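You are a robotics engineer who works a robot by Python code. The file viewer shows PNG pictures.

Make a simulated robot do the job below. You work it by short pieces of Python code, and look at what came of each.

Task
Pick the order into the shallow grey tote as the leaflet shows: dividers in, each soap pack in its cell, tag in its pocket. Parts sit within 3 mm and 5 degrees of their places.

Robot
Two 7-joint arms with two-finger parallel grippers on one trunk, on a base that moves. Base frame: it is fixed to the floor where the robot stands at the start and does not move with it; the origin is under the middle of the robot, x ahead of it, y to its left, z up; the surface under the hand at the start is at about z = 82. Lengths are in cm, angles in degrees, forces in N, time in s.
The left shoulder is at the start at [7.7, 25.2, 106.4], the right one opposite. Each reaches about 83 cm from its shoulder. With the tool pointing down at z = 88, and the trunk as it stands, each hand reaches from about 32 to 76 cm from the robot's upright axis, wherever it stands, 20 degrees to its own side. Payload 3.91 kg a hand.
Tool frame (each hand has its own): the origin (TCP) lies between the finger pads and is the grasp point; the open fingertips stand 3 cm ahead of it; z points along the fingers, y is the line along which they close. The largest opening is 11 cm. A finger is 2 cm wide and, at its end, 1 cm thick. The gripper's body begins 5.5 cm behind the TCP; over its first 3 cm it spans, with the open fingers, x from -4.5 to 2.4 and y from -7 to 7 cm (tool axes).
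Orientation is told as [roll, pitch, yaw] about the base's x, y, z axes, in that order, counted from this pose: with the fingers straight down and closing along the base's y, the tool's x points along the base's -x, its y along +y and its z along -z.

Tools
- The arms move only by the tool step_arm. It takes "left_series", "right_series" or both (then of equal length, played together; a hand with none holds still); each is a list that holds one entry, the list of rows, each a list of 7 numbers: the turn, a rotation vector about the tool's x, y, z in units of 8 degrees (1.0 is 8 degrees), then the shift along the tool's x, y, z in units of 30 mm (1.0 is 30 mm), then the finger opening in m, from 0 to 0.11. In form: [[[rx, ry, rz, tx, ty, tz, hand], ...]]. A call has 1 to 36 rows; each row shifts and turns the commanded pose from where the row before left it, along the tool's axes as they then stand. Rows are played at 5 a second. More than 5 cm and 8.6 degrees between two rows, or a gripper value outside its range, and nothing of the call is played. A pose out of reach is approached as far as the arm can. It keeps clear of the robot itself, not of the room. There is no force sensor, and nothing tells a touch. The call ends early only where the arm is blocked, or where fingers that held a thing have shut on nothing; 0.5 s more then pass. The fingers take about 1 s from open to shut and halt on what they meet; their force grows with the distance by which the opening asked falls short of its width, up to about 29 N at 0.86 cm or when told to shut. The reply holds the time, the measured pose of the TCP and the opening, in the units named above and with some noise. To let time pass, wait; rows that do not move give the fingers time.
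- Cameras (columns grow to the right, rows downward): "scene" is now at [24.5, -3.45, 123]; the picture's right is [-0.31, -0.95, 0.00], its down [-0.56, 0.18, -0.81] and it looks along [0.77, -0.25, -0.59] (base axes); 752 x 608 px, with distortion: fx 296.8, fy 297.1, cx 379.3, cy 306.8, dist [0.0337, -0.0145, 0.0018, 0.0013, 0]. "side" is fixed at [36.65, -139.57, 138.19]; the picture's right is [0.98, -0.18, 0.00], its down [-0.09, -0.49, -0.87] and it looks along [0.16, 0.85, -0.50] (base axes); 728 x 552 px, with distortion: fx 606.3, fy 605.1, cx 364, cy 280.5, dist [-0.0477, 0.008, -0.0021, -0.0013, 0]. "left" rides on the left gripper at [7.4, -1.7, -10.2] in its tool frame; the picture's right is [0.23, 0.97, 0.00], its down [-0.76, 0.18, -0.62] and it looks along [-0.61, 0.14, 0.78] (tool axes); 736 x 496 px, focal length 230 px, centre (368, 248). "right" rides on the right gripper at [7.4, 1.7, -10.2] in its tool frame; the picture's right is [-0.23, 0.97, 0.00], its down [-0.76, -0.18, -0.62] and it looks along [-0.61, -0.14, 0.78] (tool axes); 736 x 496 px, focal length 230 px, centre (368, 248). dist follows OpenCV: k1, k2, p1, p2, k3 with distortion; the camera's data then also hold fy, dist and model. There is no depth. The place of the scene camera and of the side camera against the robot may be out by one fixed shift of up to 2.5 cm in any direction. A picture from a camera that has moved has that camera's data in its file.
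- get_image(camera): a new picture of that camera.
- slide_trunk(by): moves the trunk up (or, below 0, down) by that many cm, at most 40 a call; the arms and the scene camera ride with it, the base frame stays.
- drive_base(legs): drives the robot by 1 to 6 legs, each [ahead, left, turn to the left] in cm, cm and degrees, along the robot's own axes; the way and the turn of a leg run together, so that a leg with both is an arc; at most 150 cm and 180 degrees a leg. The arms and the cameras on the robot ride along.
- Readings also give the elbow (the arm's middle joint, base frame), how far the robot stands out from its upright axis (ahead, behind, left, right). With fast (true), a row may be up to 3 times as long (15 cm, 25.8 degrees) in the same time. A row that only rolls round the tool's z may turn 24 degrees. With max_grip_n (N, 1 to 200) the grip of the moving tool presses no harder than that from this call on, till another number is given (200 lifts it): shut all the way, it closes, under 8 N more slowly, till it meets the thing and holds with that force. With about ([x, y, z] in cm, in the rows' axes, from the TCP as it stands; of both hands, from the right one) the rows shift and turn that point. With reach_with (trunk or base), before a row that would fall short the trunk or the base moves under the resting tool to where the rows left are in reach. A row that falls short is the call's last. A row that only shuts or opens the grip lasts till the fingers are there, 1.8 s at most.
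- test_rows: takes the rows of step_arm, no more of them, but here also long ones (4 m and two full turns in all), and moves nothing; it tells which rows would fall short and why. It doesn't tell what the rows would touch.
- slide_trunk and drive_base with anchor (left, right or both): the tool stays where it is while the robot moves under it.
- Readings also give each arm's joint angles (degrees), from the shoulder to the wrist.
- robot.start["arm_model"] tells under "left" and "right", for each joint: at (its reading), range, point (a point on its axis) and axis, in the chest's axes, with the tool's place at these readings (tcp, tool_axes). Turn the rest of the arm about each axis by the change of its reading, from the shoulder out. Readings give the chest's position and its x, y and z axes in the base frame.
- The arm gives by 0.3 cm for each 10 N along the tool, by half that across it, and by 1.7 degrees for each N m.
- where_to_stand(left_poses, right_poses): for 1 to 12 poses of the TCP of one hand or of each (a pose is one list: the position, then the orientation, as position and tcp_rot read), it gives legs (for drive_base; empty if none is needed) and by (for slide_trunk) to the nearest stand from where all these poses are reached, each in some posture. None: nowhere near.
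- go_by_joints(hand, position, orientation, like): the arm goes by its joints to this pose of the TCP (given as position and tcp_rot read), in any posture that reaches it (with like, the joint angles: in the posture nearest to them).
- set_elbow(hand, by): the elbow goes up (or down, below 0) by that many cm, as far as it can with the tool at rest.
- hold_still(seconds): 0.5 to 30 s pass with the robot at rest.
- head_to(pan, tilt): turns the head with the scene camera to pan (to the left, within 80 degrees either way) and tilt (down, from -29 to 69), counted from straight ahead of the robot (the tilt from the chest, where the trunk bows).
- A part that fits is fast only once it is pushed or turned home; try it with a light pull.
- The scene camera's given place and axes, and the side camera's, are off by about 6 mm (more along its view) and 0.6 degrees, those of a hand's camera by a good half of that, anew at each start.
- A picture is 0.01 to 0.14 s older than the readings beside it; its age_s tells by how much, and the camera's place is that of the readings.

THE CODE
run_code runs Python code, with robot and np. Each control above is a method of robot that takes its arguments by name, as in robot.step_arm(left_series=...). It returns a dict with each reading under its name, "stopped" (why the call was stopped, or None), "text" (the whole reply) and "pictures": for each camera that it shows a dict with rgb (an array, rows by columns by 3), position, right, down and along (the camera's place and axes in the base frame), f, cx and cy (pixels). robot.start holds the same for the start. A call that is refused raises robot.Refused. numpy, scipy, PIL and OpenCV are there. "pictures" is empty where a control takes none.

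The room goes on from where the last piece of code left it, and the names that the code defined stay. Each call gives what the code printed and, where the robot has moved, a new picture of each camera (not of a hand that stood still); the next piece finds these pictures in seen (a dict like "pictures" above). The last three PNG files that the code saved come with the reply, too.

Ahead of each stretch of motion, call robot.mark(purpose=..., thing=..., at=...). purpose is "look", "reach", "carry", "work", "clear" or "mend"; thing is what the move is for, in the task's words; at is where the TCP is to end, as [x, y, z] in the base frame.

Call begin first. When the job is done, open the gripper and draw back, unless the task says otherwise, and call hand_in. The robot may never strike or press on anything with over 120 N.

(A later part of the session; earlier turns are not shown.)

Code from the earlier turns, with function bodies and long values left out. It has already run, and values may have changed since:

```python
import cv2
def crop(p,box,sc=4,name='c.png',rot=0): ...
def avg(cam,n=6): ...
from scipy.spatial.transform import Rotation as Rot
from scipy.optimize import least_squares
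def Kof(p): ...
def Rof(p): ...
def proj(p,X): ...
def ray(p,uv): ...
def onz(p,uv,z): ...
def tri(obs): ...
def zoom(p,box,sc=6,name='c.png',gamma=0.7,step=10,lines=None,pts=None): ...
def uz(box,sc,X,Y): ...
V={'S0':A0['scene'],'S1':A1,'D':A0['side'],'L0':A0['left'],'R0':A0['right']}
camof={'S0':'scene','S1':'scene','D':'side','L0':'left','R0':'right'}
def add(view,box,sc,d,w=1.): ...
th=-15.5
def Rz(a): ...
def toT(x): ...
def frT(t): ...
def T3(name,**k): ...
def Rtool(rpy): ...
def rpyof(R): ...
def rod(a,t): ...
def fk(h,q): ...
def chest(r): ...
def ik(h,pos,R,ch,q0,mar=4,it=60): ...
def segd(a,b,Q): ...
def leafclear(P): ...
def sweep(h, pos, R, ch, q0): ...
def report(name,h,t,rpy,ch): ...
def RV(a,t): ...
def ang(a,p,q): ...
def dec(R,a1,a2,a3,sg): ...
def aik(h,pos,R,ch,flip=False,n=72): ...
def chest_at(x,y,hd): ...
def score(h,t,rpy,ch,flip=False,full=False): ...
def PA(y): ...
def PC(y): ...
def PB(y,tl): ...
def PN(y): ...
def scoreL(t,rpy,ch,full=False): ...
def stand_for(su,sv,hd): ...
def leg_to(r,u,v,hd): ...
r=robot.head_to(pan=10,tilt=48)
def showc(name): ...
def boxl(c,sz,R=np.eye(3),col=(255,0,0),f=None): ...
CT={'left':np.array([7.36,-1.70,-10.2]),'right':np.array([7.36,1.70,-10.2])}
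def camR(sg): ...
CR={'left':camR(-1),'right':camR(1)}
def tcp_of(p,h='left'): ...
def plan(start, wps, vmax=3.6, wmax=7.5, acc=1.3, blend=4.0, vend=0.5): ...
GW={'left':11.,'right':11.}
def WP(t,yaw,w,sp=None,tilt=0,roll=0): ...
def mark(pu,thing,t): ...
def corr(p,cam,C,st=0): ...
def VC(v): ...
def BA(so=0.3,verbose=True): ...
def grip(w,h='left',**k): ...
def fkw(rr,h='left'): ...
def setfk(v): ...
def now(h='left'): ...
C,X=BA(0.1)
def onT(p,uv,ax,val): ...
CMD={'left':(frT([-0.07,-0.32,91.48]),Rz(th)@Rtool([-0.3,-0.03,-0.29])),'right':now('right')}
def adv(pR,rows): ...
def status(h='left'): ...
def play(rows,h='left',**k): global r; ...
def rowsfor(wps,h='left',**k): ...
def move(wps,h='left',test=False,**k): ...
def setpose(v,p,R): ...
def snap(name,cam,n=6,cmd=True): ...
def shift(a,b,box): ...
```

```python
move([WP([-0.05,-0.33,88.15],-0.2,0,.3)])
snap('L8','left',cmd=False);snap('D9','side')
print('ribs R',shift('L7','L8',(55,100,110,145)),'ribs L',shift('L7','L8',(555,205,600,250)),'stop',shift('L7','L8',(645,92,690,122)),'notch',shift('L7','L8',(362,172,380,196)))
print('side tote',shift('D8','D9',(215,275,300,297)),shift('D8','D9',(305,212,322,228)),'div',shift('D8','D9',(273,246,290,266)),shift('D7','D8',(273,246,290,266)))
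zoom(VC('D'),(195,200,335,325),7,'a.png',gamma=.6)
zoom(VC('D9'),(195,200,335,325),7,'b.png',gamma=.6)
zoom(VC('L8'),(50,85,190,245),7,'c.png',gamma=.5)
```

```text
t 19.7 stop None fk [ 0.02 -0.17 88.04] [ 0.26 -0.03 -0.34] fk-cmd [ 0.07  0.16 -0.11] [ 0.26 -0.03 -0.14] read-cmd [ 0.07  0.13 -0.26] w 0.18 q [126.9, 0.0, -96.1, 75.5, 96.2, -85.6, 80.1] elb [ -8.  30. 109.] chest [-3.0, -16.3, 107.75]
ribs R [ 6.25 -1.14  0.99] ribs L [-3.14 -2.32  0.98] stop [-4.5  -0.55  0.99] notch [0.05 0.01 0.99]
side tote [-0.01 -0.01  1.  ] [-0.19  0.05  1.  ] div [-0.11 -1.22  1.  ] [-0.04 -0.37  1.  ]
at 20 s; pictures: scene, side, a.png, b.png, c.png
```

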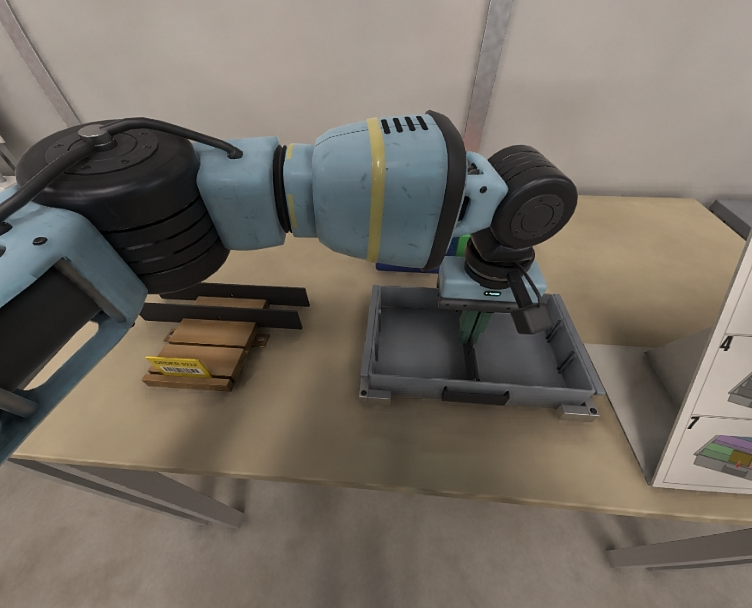

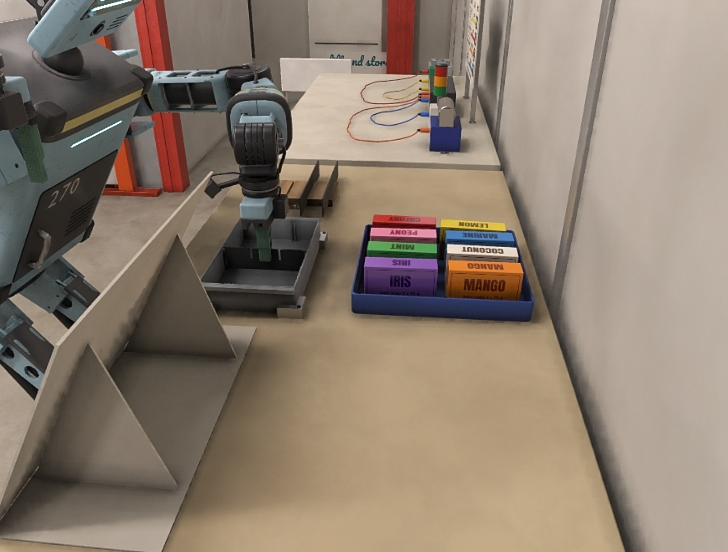

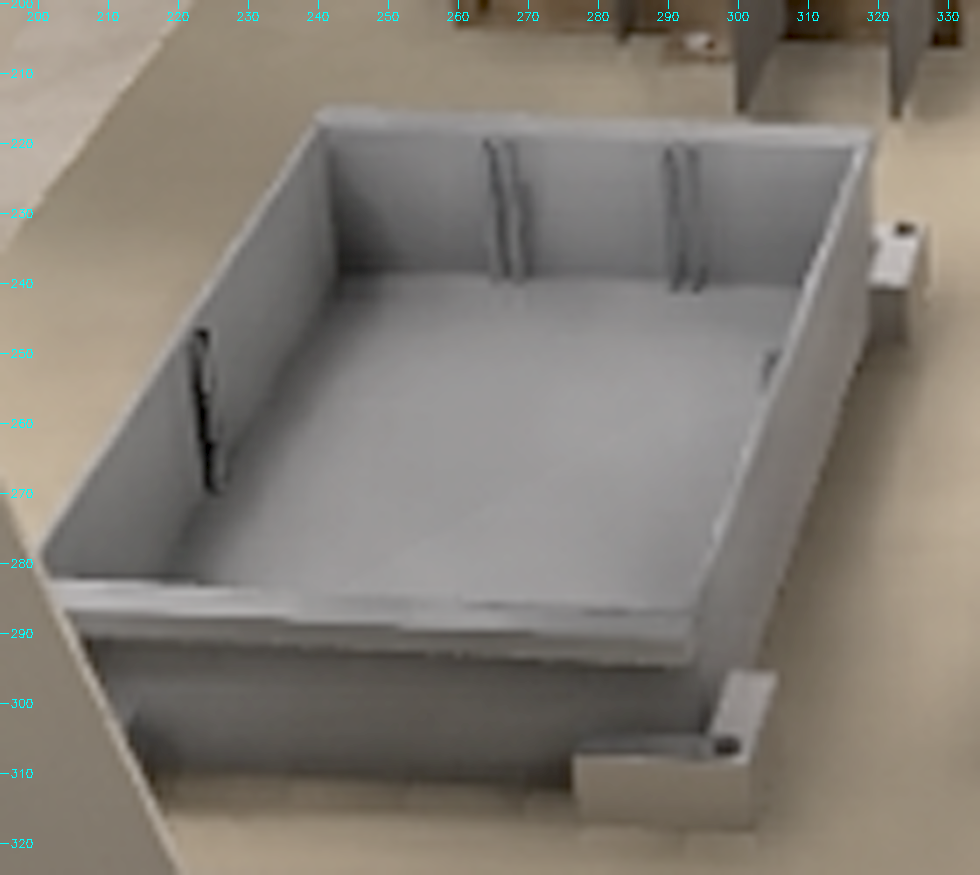

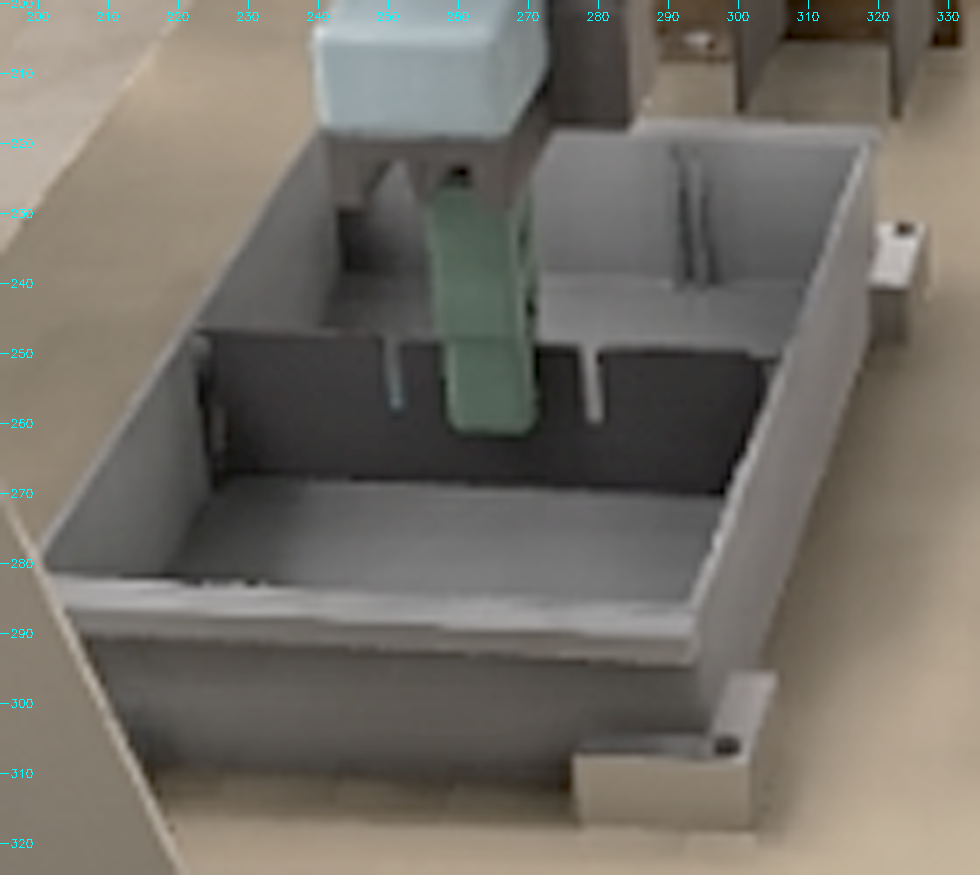

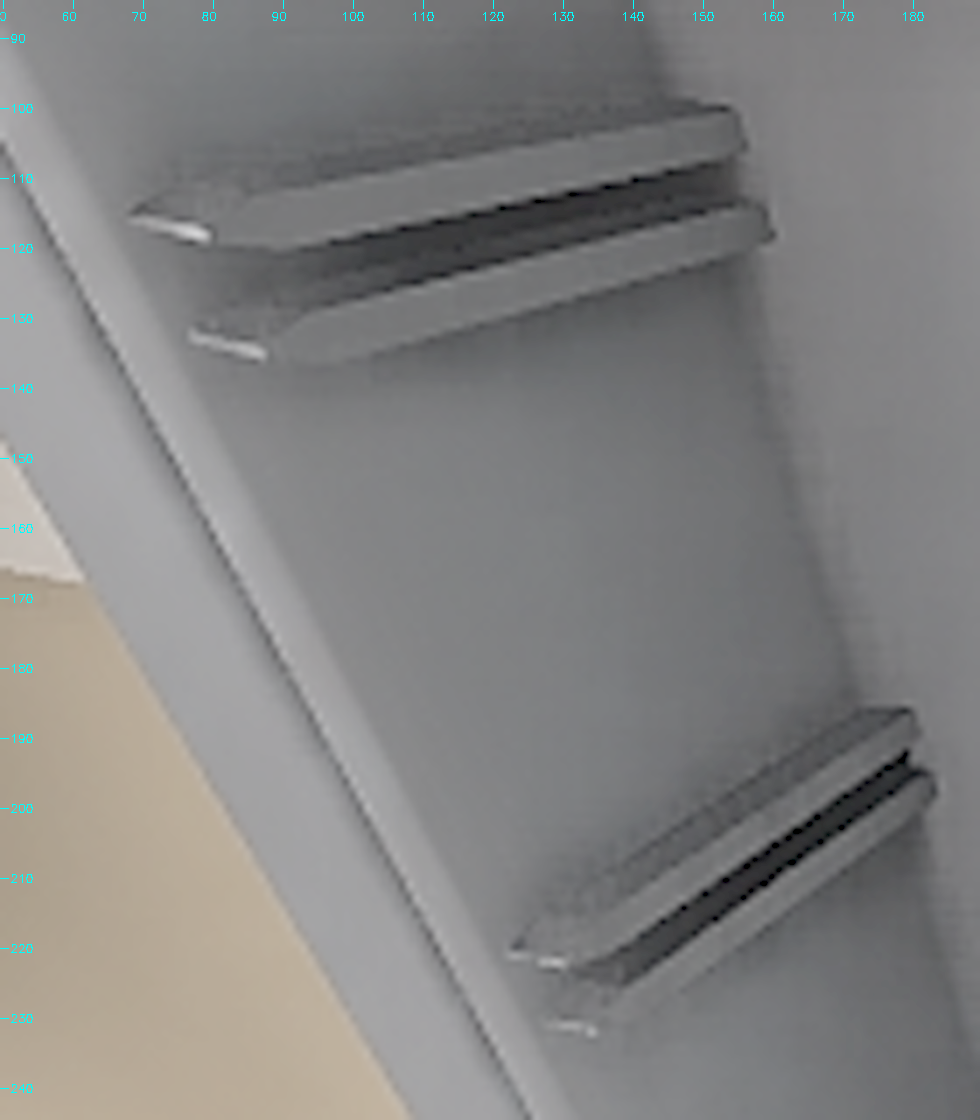

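```python
move([WP([-0.1,-0.35,87.0],-0.2,0,.4)])
snap('L9','left',cmd=False);snap('D10','side')
print('vs first press: ribs R',shift('L6','L9',(55,100,110,145)),'ribs L',shift('L6','L9',(555,205,600,250)),'notch',shift('L6','L9',(362,172,380,196)),'div',shift('D7','D10',(273,246,290,266)))
move([WP([-0.1,-0.35,88.0],-0.2,0,.5)])
snap('L10','left',cmd=False);snap('D11','side')
print('pull: ribs R',shift('L9','L10',(55,100,110,145)),'ribs L',shift('L9','L10',(555,205,600,250)),'notch',shift('L9','L10',(362,172,380,196)),'div',shift('D10','D11',(273,246,290,266)))
```

```text
t 20.6 stop None fk [-0.02 -0.17 87.49] [ 0.26 -0.14 -0.27] fk-cmd [0.08 0.18 0.49] [ 0.26 -0.14 -0.07] read-cmd [0.07 0.19 0.7 ] w 0.18 q [126.4, -0.1, -96.2, 75.3, 95.7, -85.4, 80.1] elb [ -8.  29. 109.] chest [-3.11, -16.23, 107.59]
vs first press: ribs R [ 0.52 -0.08  1.  ] ribs L [0.44 0.1  0.99] notch [0.1  0.06 0.99] div [0.03 0.01 1.  ]
t 21.7 stop None fk [-0.11 -0.2  87.8 ] [ 0.35 -0.07 -0.29] fk-cmd [-0.01  0.15 -0.2 ] [ 0.35 -0.07 -0.08] read-cmd [ 0.05  0.21 -0.16] w 0.18 q [126.6, 0.0, -95.9, 75.5, 95.8, -85.8, 80.2] elb [ -8.  29. 109.] chest [-3.14, -16.31, 107.63]
pull: ribs R [ 5.78 -0.06  0.99] ribs L [-3.7  -2.16  0.98] notch [-0.01 -0.17  0.99] div [-0.38 -1.25  1.  ]
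at 22 s; pictures: scene, side
```

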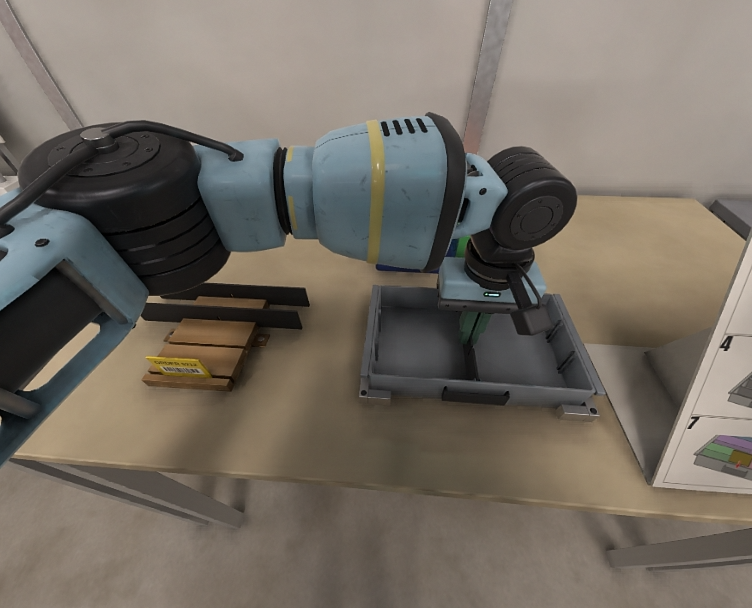

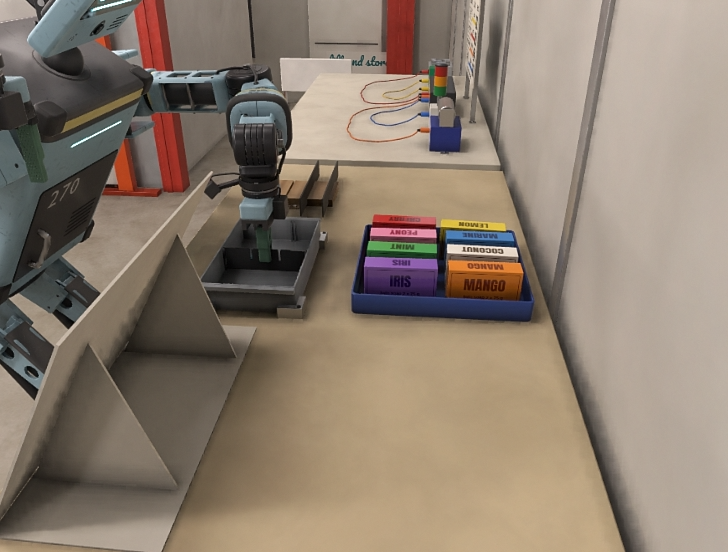

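```python
move([WP([-0.1,-0.35,87.6],-0.2,0,.4)])
mark('clear','short divider',[-0.1,-0.35,92])
play([[0,0,0,0,0,0,.02]])
snap('L11','left',cmd=False)
mark('reach','long divider',[1.9,36.6,87.8])
move([WP([-0.1,-0.35,94],-0.2,2.0),WP([1.9,36.6,94],-89.9,2.4),WP([1.9,36.6,91.3],-89.9,2.4)],blend=3)
snap('L12','left');snap('S12','scene');snap('D12','side')
allp=np.array(list(X.values()))
zoom(VC('L12'),(170,0,520,150),4,'a.png',pts=allp,gamma=.55)
zoom(VC('L12'),(300,130,480,290),7,'b.png',pts=allp,gamma=.55)
zoom(VC('S12'),(350,270,615,430),5,'c.png',pts=allp)
```

```text
t 22.2 stop None fk [-0.15 -0.21 87.59] [ 0.31 -0.12 -0.39] fk-cmd [-0.05  0.14 -0.01] [ 0.31 -0.12 -0.19] read-cmd [-0.01  0.06 -0.09] w 0.18 q [126.4, 0.0, -96.0, 75.6, 95.6, -85.6, 80.2] elb [ -8.  29. 109.] chest [-3.15, -16.3, 107.63]
t 22.8 stop None fk [-0.12 -0.22 87.37] [ 0.27 -0.14 -0.3 ] fk-cmd [-0.02  0.13 -0.23] [ 0.27 -0.14 -0.1 ] read-cmd [ 0.02  0.17 -0.31] w 1.98 q [126.2, 0.0, -96.1, 75.6, 95.4, -85.4, 80.3] elb [ -8.  30. 109.] chest [-3.13, -16.31, 107.63]
t 26.6 stop None fk [ 1.93 36.68 91.23] [  0.28  -0.03 -89.74] fk-cmd [ 0.03  0.08 -0.07] [-0.03 -0.28  0.16] read-cmd [ 0.06  0.18 -0.05] w 2.28 q [127.3, 57.9, -90.1, 107.3, 93.7, -93.1, -34.8] elb [-18.  60. 108.] chest [-3.02, -16.38, 107.51]
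at 27 s; pictures: scene, left, side, a.png, b.png, c.png
```

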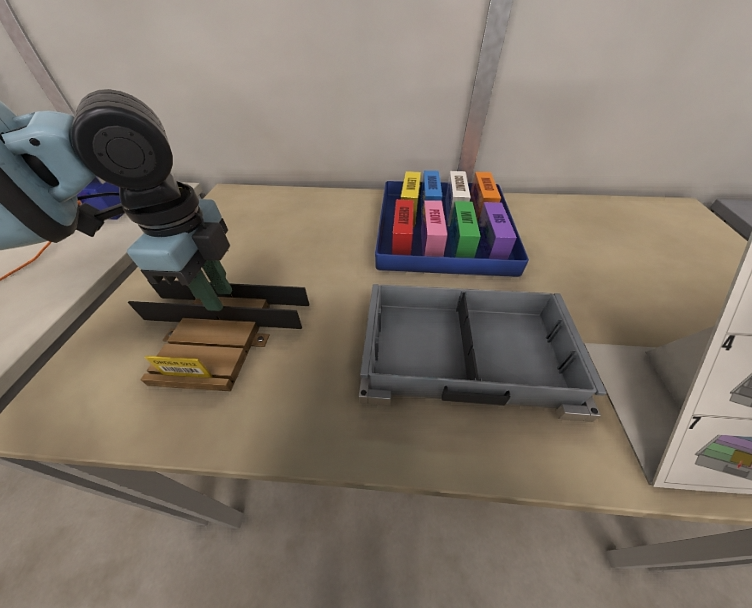

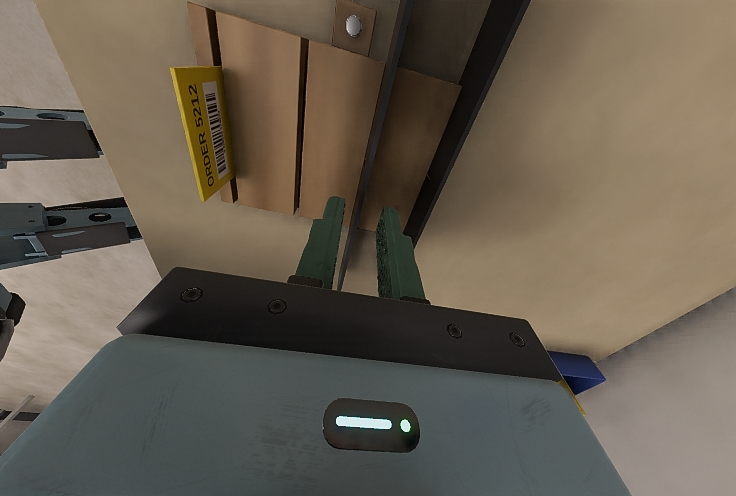

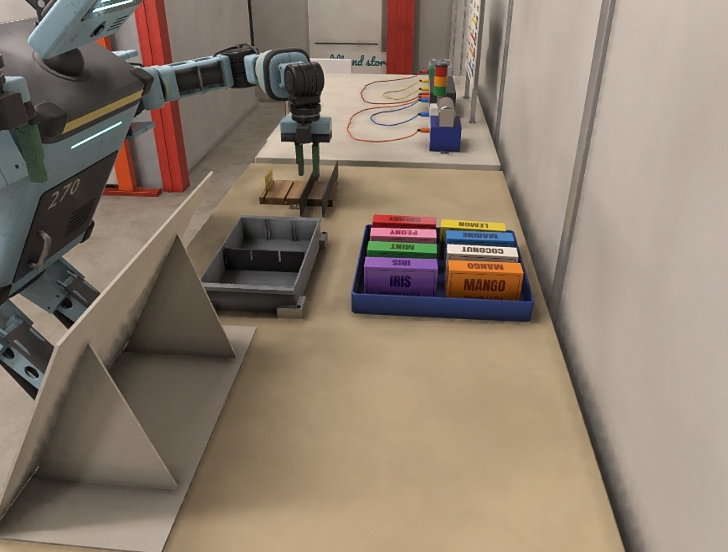

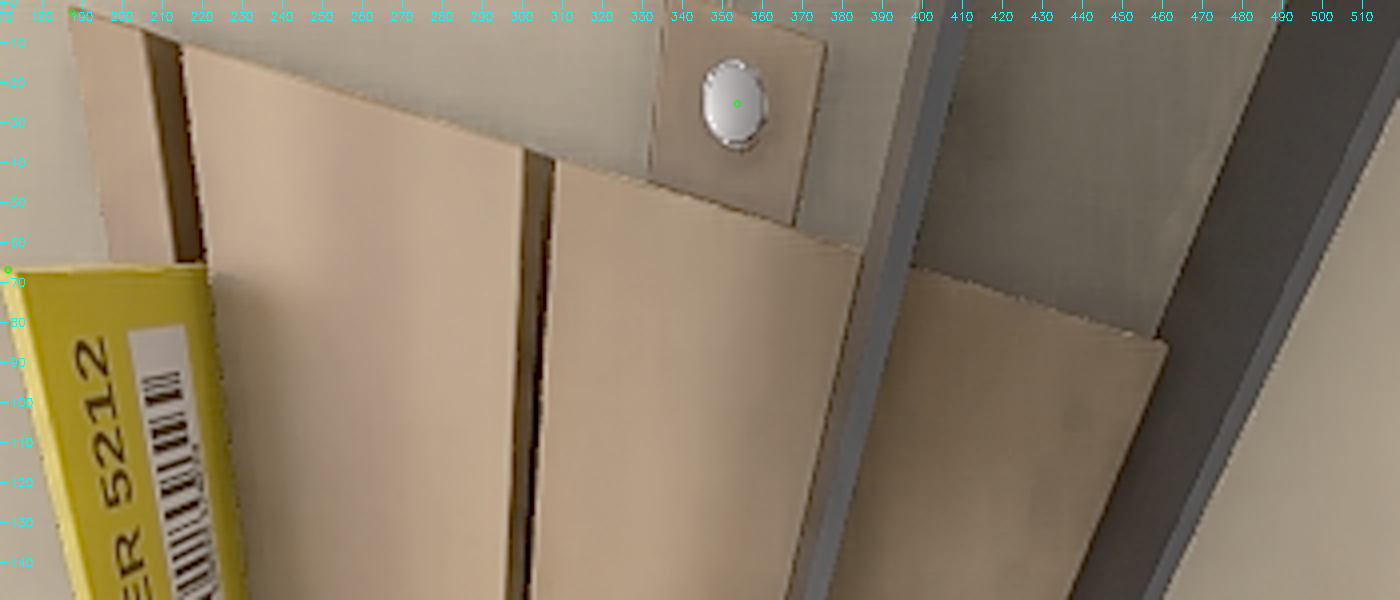

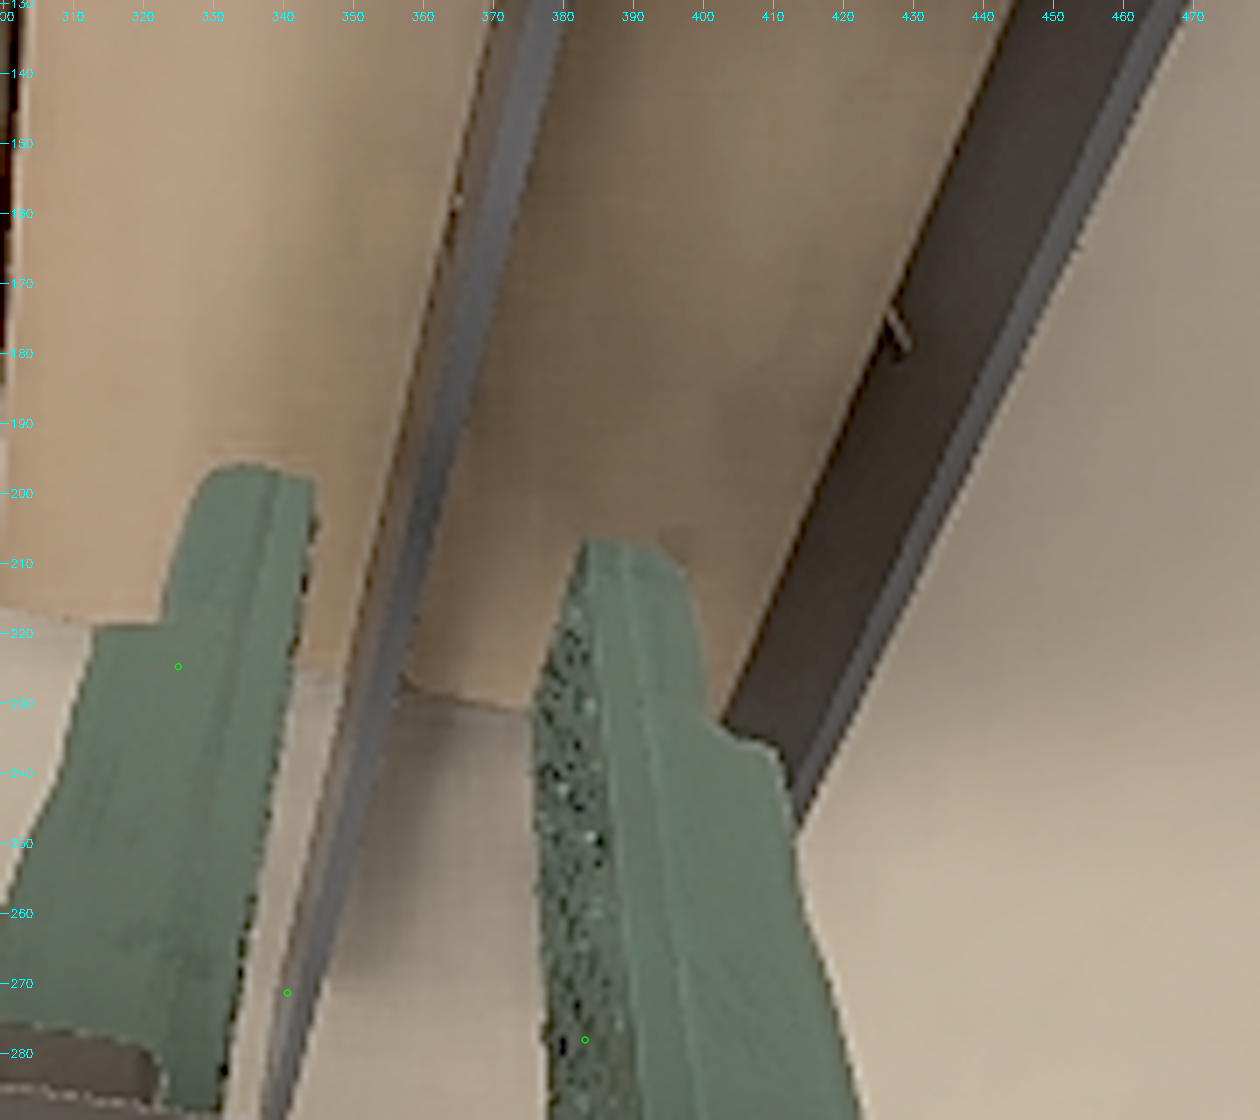

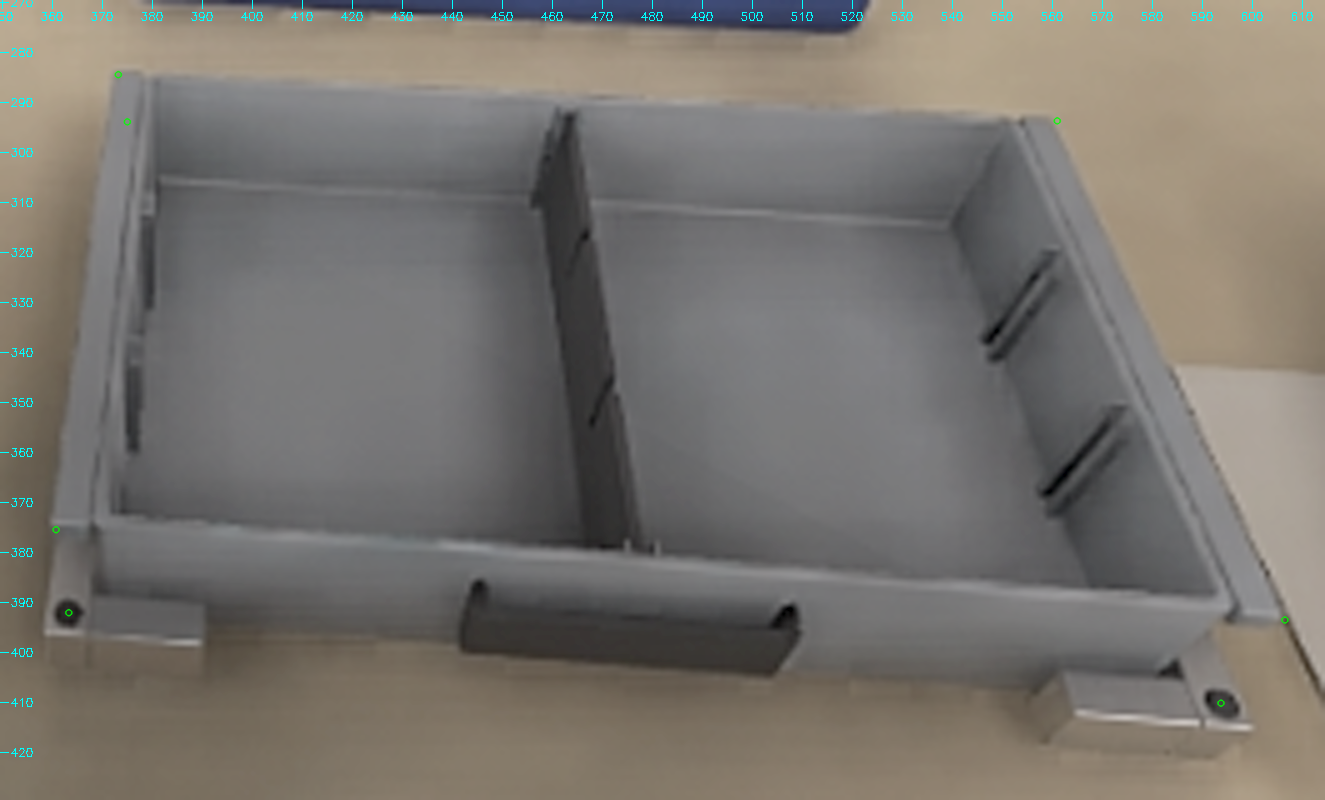

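```python
p=VC('L12')
for b,sc,q in[((170,0),4,(936,40)),((300,130),7,(533,60)),((300,130),7,(284,1080))]: print('d2',onT(p,uz(b,sc,*q),2,86.82))
for b,sc,q in[((170,0),4,(1375,110)),((300,130),7,(806,790))]: print('d3',onT(p,uz(b,sc,*q),2,86.82))
print('notch d2',onT(p,uz((300,130),7,458,202),2,83.8),'d3',onT(p,uz((300,130),7,889,315),2,83.8),onT(p,uz((300,130),7,903,352),0,6.75))
print('screw',onT(p,uz((170,0),4,734,104),2,82.5),toT(X['rsL']))
for nm,bx in dict(pocket=(435,382,515,410),Rrib=(540,315,580,378),stopL=(356,385,392,404),stopR=(556,402,604,424),BL=(368,280,395,310),BR=(535,288,566,316)).items(): print(nm,shift('S2','S12',bx))
for nm,bx in dict(FL=(235,212,250,226),BL=(305,212,322,228),BR=(280,275,300,294),rib=(260,217,298,243),FR=(200,265,215,288)).items(): print(nm,shift('D3','D12',bx))
```

```text
d2 [ 1.71 46.49 86.82]
d2 [ 1.82 41.06 86.82]
d2 [ 1.72 28.1  86.82]
d3 [ 6.8  47.09 86.82]
d3 [ 6.76 34.28 86.82]
notch d2 [ 1.63 38.83 83.8 ] d3 [ 6.59 38.72 83.8 ] [ 6.75 38.51 84.25]
screw [-0.68 45.8  82.5 ] [-0.63 45.82 82.5 ]
pocket [-0.81 -0.68  0.99]
Rrib [-0.84 -0.63  0.99]
stopL [ 0.1  -0.04  0.97]
stopR [-0.13 -0.02  0.98]
BL [-0.88 -0.18  0.98]
BR [-0.75 -0.39  1.  ]
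FL [0.36 0.   1.  ]
BL [-0.    0.05  0.97]
BR [1.14 0.92 0.74]
rib [ 0.82 -0.06  0.97]
FR [ 0.51 -0.33  0.99]
at 27 s; pictures: none, as the robot has not moved
```

```python
play(rowsfor([WP([1.78,36.6,87.85],-89.95,2.0)])+[[0,0,0,0,0,0,0.0]])
snap('L13','left');snap('S13','scene');snap('D13','side')
mark('carry','long divider',[2.45,-2.3,87.7])
move([WP([1.78,36.6,90],-89.95,0,1.5),WP([1.78,36.6,95.5],-89.95,0),WP([2.45,-2.35,95.5],-90.2,0),WP([2.45,-2.35,93.1],-90.2,0,1.0)],blend=[1,1.5,1.5])
snap('L14','left');snap('S14','scene');snap('D14','side')
zoom(VC('L14'),(300,110,440,230),9,'a.png',gamma=.5)
zoom(VC('D14'),(195,180,335,300),8,'b.png',gamma=.6)
zoom(VC('S14'),(360,260,600,400),5,'c.png',gamma=.55)
```

```text
t 28.1 stop None fk [ 1.79 36.72 87.78] [  0.25  -0.02 -89.64] fk-cmd [ 0.01  0.12 -0.07] [-0.02 -0.25  0.31] read-cmd [-0.08  0.13 -0.13] w 0.18 q [123.5, 58.3, -91.2, 108.0, 90.5, -89.6, -34.5] elb [-18.  60. 107.] chest [-3.02, -16.38, 107.51]
t 32.2 stop None fk [ 2.57 -2.22 93.02] [  0.22   0.14 -90.13] fk-cmd [ 0.12  0.13 -0.08] [ 0.14 -0.22  0.07] read-cmd [ 0.2   0.12 -0.11] w 0.18 q [129.3, -5.3, -90.6, 63.0, 96.7, -92.2, -16.3] elb [ -9.  26. 111.] chest [-3.01, -16.38, 107.51]
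at 32 s; pictures: scene, left, side, a.png, b.png, c.png
```

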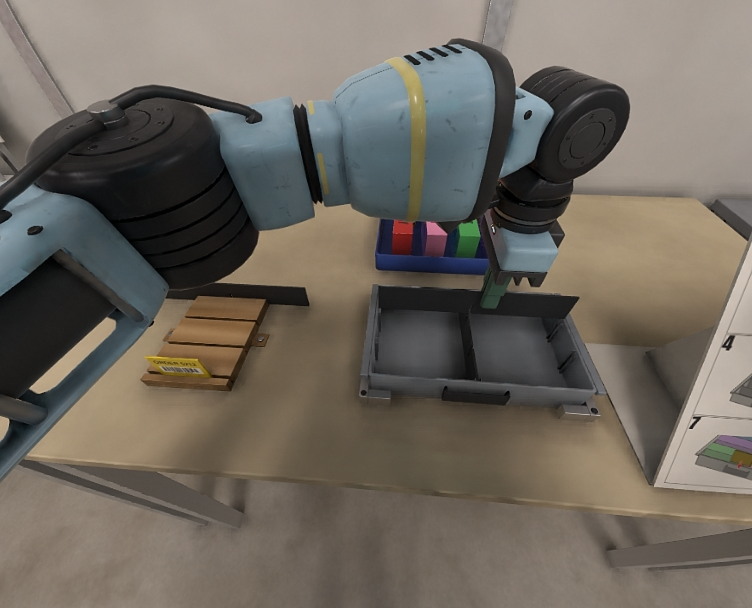

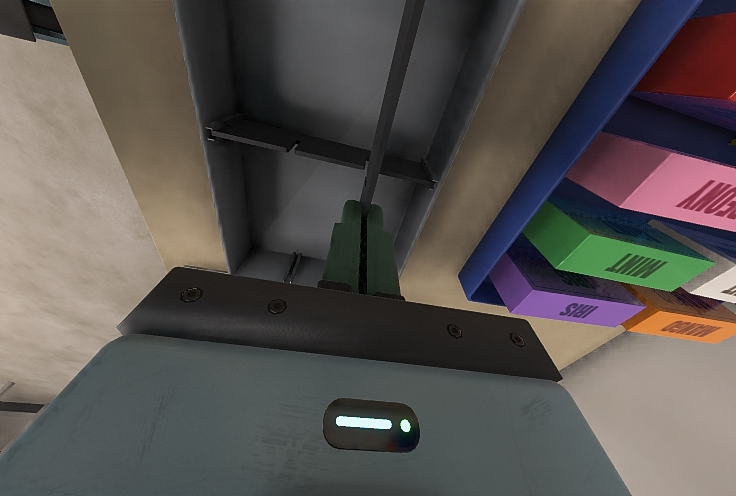

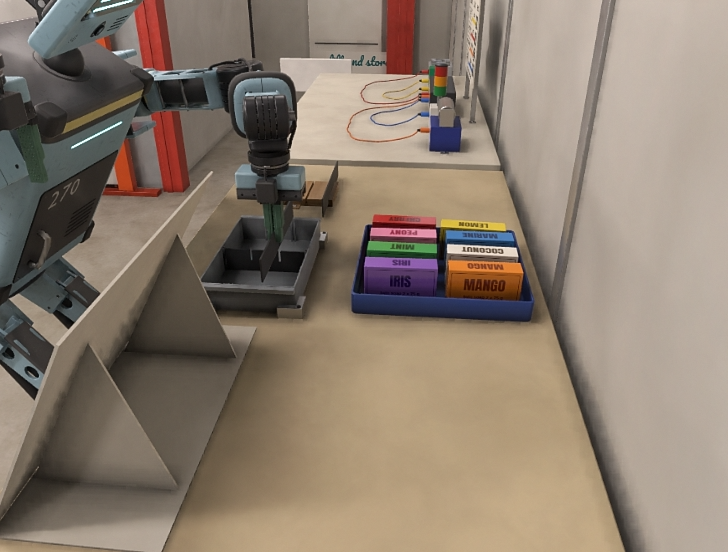

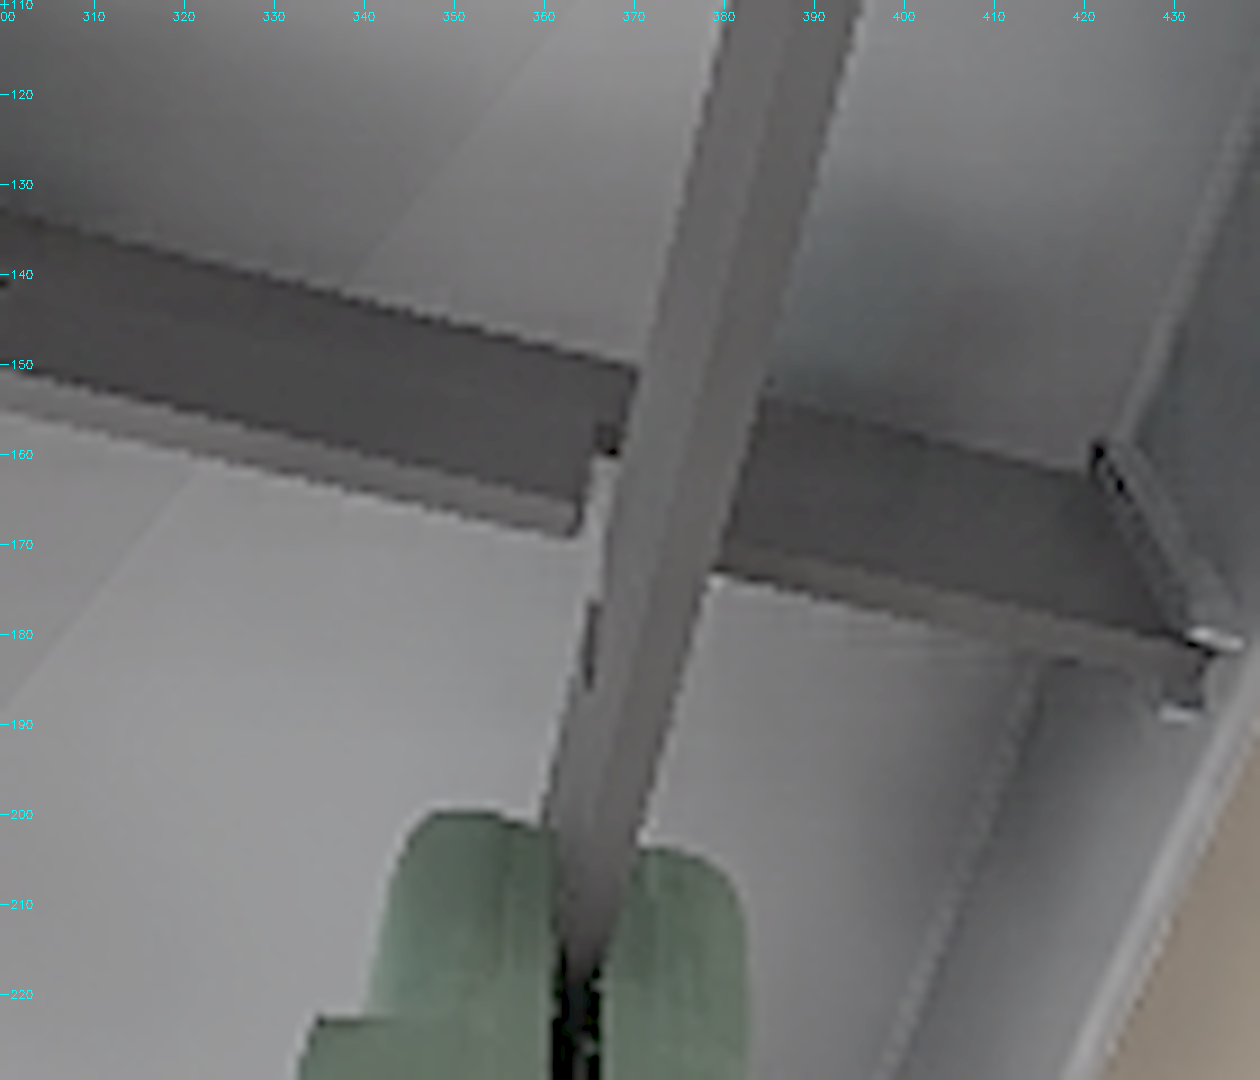

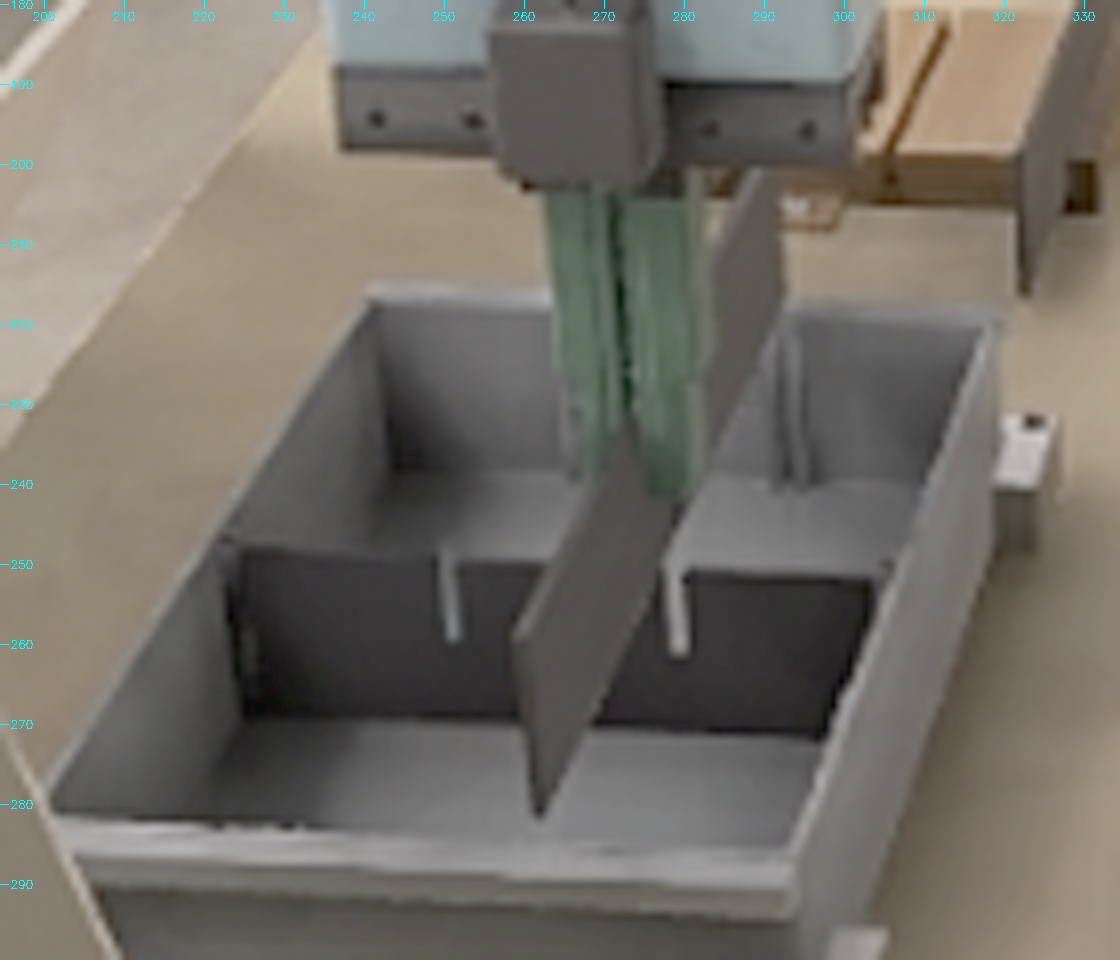

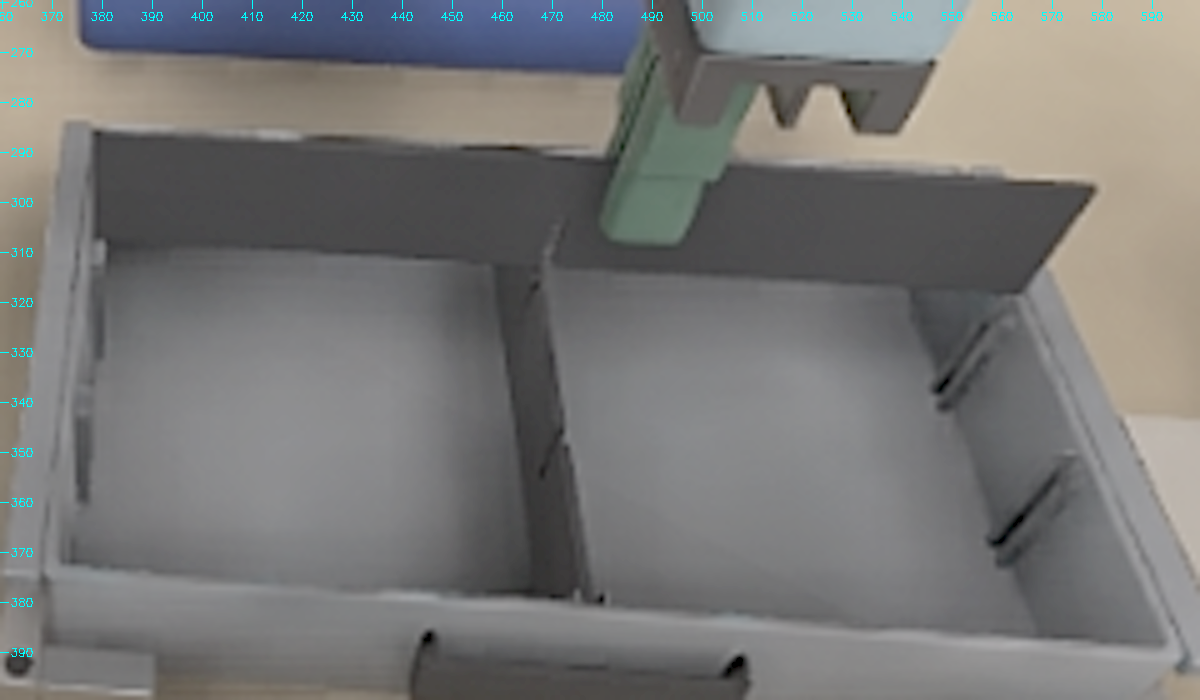

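```python
p=VC('L14');b=((300,110),9);zt=86.73+.08
for n,q,z in[('short top end',(578,520),zt),('short top',(0,393),zt),('short top',(1150,651),zt),('ribapex a',(1213,637),zt+.2),('ribapex b',(1181,714),zt+.2),('long notch bot',(592,603),93.1-5.25),('long notch top',(592,690),93.1-3.1),('long bottom edge',(660,280),93.1-5.25),('long top far edge',(790,280),93.1-1.0)]: print(n,onT(p,uz(*b,*q),2,z))
pS,pD=VC('S14'),VC('D14');bs=((360,260),5);bd=((195,180),8)
for n,a,d in[('Rbot',(1020,294),(540,820)),('Rtop',(1098,185),(518,635)),('Lbot',(97,243),(785,305)),('Ltop',(93,130),(768,160)),('short notch2',(539,284),(673,564)),('short notch1',(562,430),(446,553)),('Lrib2',(98,252),(787,335))]:
    x,e=tri([(pS,uz(*bs,*a)),(pD,uz(*bd,*d))]);print(n,toT(x),e)
print('Rrib2',onT(pS,uz(*bs,1003,304),2,86.95),onT(pS,uz(*bs,1012,322),2,86.95))
print('walls',onT(pS,uz(*bs,1040,370),2,87.04),onT(pS,uz(*bs,88,252),2,87.04))
zoom(VC('L14'),(165,0,335,290),4,'a.png',gamma=.5)
zoom(VC('L14'),(370,0,540,290),4,'b.png',gamma=.5)
zoom(VC('S14'),(530,285,600,345),14,'c.png',gamma=.55)
```

```text
short top end [ 2.18 -0.36 86.81]
short top [-2.34 -0.4  86.81]
short top [ 7.01 -0.37 86.81]
ribapex a [ 7.39 -0.08 87.01]
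ribapex b [ 7.4  -0.76 87.01]
long notch bot [ 2.35 -0.59 87.85]
long notch top [ 2.32 -0.35 90.  ]
long bottom edge [ 2.31  1.76 87.85]
long top far edge [ 2.64  2.91 92.1 ]
Rbot [  2.52 -13.48  87.58] [array([-0.4, -0.7]), array([-0.6,  0.3])]
Rtop [  2.53 -13.57  91.96] [array([-0.2, -0.3]), array([-0.2,  0.1])]
Lbot [ 2.62 12.92 87.54] [array([-0.3, -0.7]), array([-0.4,  0.4])]
Ltop [ 2.67 12.89 91.75] [array([0.6, 1.4]), array([ 0.7, -0.8])]
short notch2 [ 2.49 -0.23 86.84] [array([-0.2, -0.4]), array([-0.3,  0.2])]
short notch1 [-2.81 -0.19 86.92] [array([-0.1, -0.2]), array([-0.1,  0.1])]
Lrib2 [ 2.72 12.86 86.84] [array([0., 0.]), array([ 0., -0.])]
Rrib2 [  2.53 -13.35  86.95] [  1.87 -13.38  86.95]
walls [  0.11 -13.51  87.04] [ 2.53 13.15 87.04]
at 32 s; pictures: a.png, b.png, c.png
```

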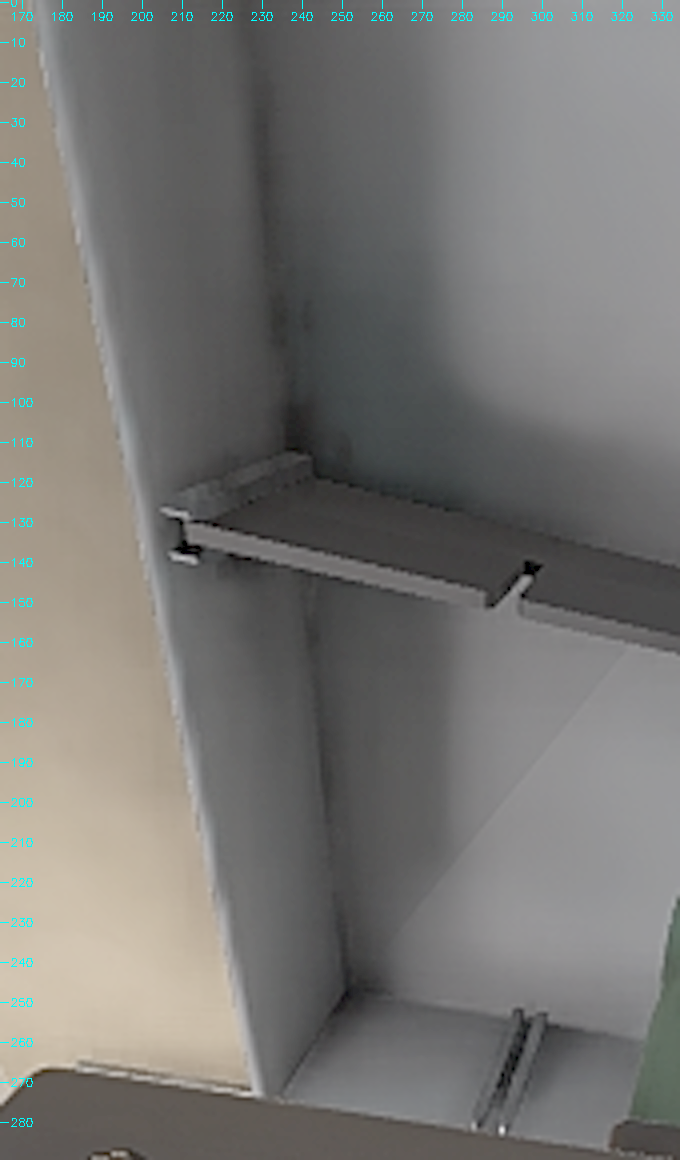

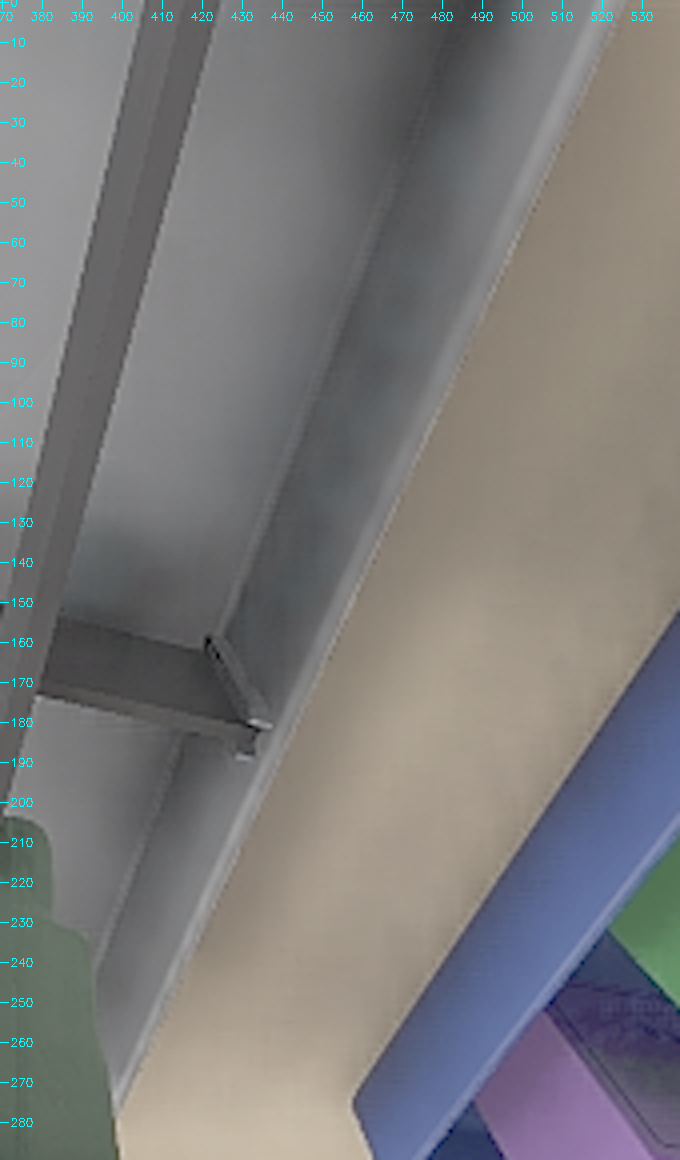

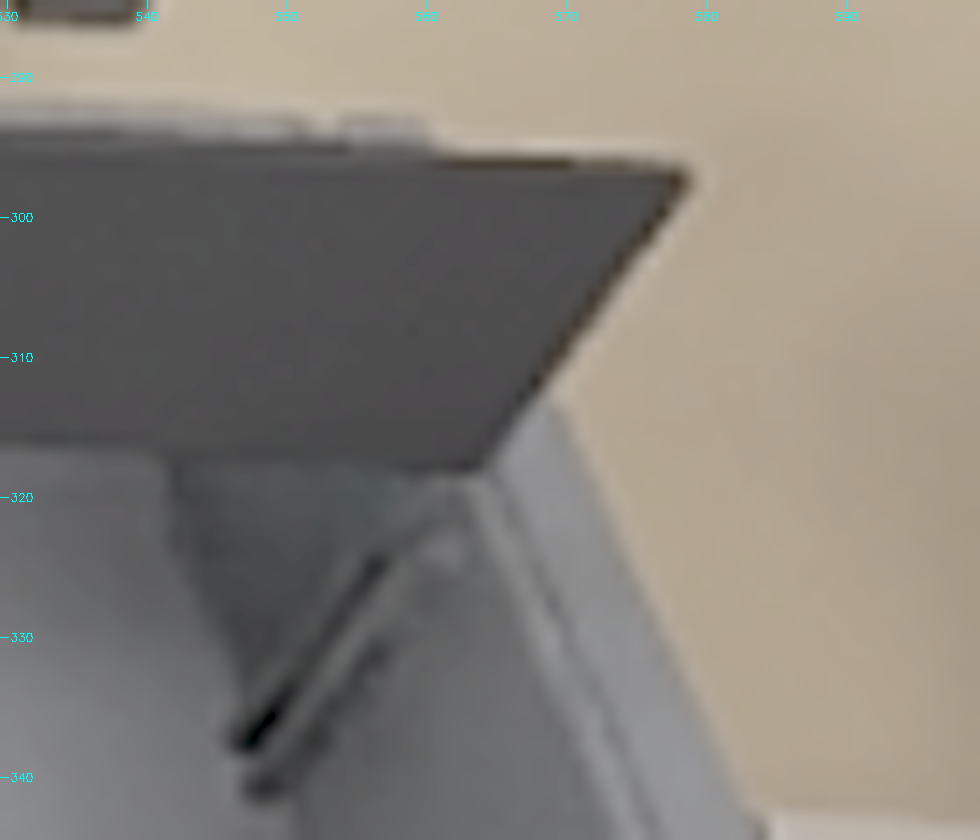

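```python
def edgefit(p,a,b,n=25,w=3,ch=None,pol=0):
    im=p['rgb'].astype(np.float32); g=im.mean(2) if ch is None else im@np.float32(ch)
    a,b=np.array(a,float),np.array(b,float);d=(b-a)/np.linalg.norm(b-a);nn=np.array([-d[1],d[0]]);ts=np.arange(-w,w+.01,.1);out=[]
    from scipy.ndimage import map_coordinates,gaussian_filter1d
    for s_ in np.linspace(0.03,.97,n):
        c=a+(b-a)*s_;pr=0
        for o in(-1.5,-.5,.5,1.5):
            q=c+o*d+np.outer(ts,nn);pr=pr+map_coordinates(g,[q[:,1],q[:,0]],order=1,mode='nearest')
        gr=gaussian_filter1d(pr,5,order=1);gr=np.abs(gr) if pol==0 else gr*pol;out.append((s_,ts[gr.argmax()]))
    out=np.array(out);f=least_squares(lambda x:x[0]+x[1]*out[:,0]-out[:,1],[0,0],loss='cauchy',f_scale=.2).x
    return a+nn*f[0],b+nn*(f[0]+f[1])
def lineT(p,a,b,z,name='',**k):
    a,b=edgefit(p,a,b,**k);A,B=onT(p,a,2,z),onT(p,b,2,z);an=np.degrees(np.arctan2(*(B-A)[[1,0]]));print(name,A,B,'ang %.2f'%((an+45)%90-45));return A,B
p=VC('L14')
lineT(p,uz((370,0),4,627,4),uz((370,0),4,130,1088),87.0,'back wall')
lineT(p,uz((165,0),4,33,4),uz((165,0),4,246,1070),87.0,'front wall')
lineT(p,uz((370,0),4,222,4),uz((370,0),4,8,800),92.1,'div top far')
lineT(p,uz((370,0),4,143,4),uz((370,0),4,10,570),87.85,'div bot near')
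for q in[(477,1125),(502,1130),(490,600),(522,606)]: print(onT(p,uz((165,0),4,*q),2,87.0 if q[1]>1000 else 86.8))
```

```text
back wall [ 8.13  9.38 87.  ] [ 8.05 -9.53 87.  ] ang -0.24
front wall [-8.51  5.62 87.  ] [ -8.62 -12.68  87.  ] ang -0.36
div top far [ 2.66  7.39 92.1 ] [ 2.62 -0.09 92.1 ] ang -0.26
div bot near [ 2.36  7.94 87.85] [ 2.33  1.66 87.85] ang -0.24
[ -3.35 -13.51  87.  ]
[ -2.72 -13.55  87.  ]
[-3.18 -0.35 86.8 ]
[-2.65 -0.33 86.8 ]
at 32 s; pictures: none, as the robot has not moved
```

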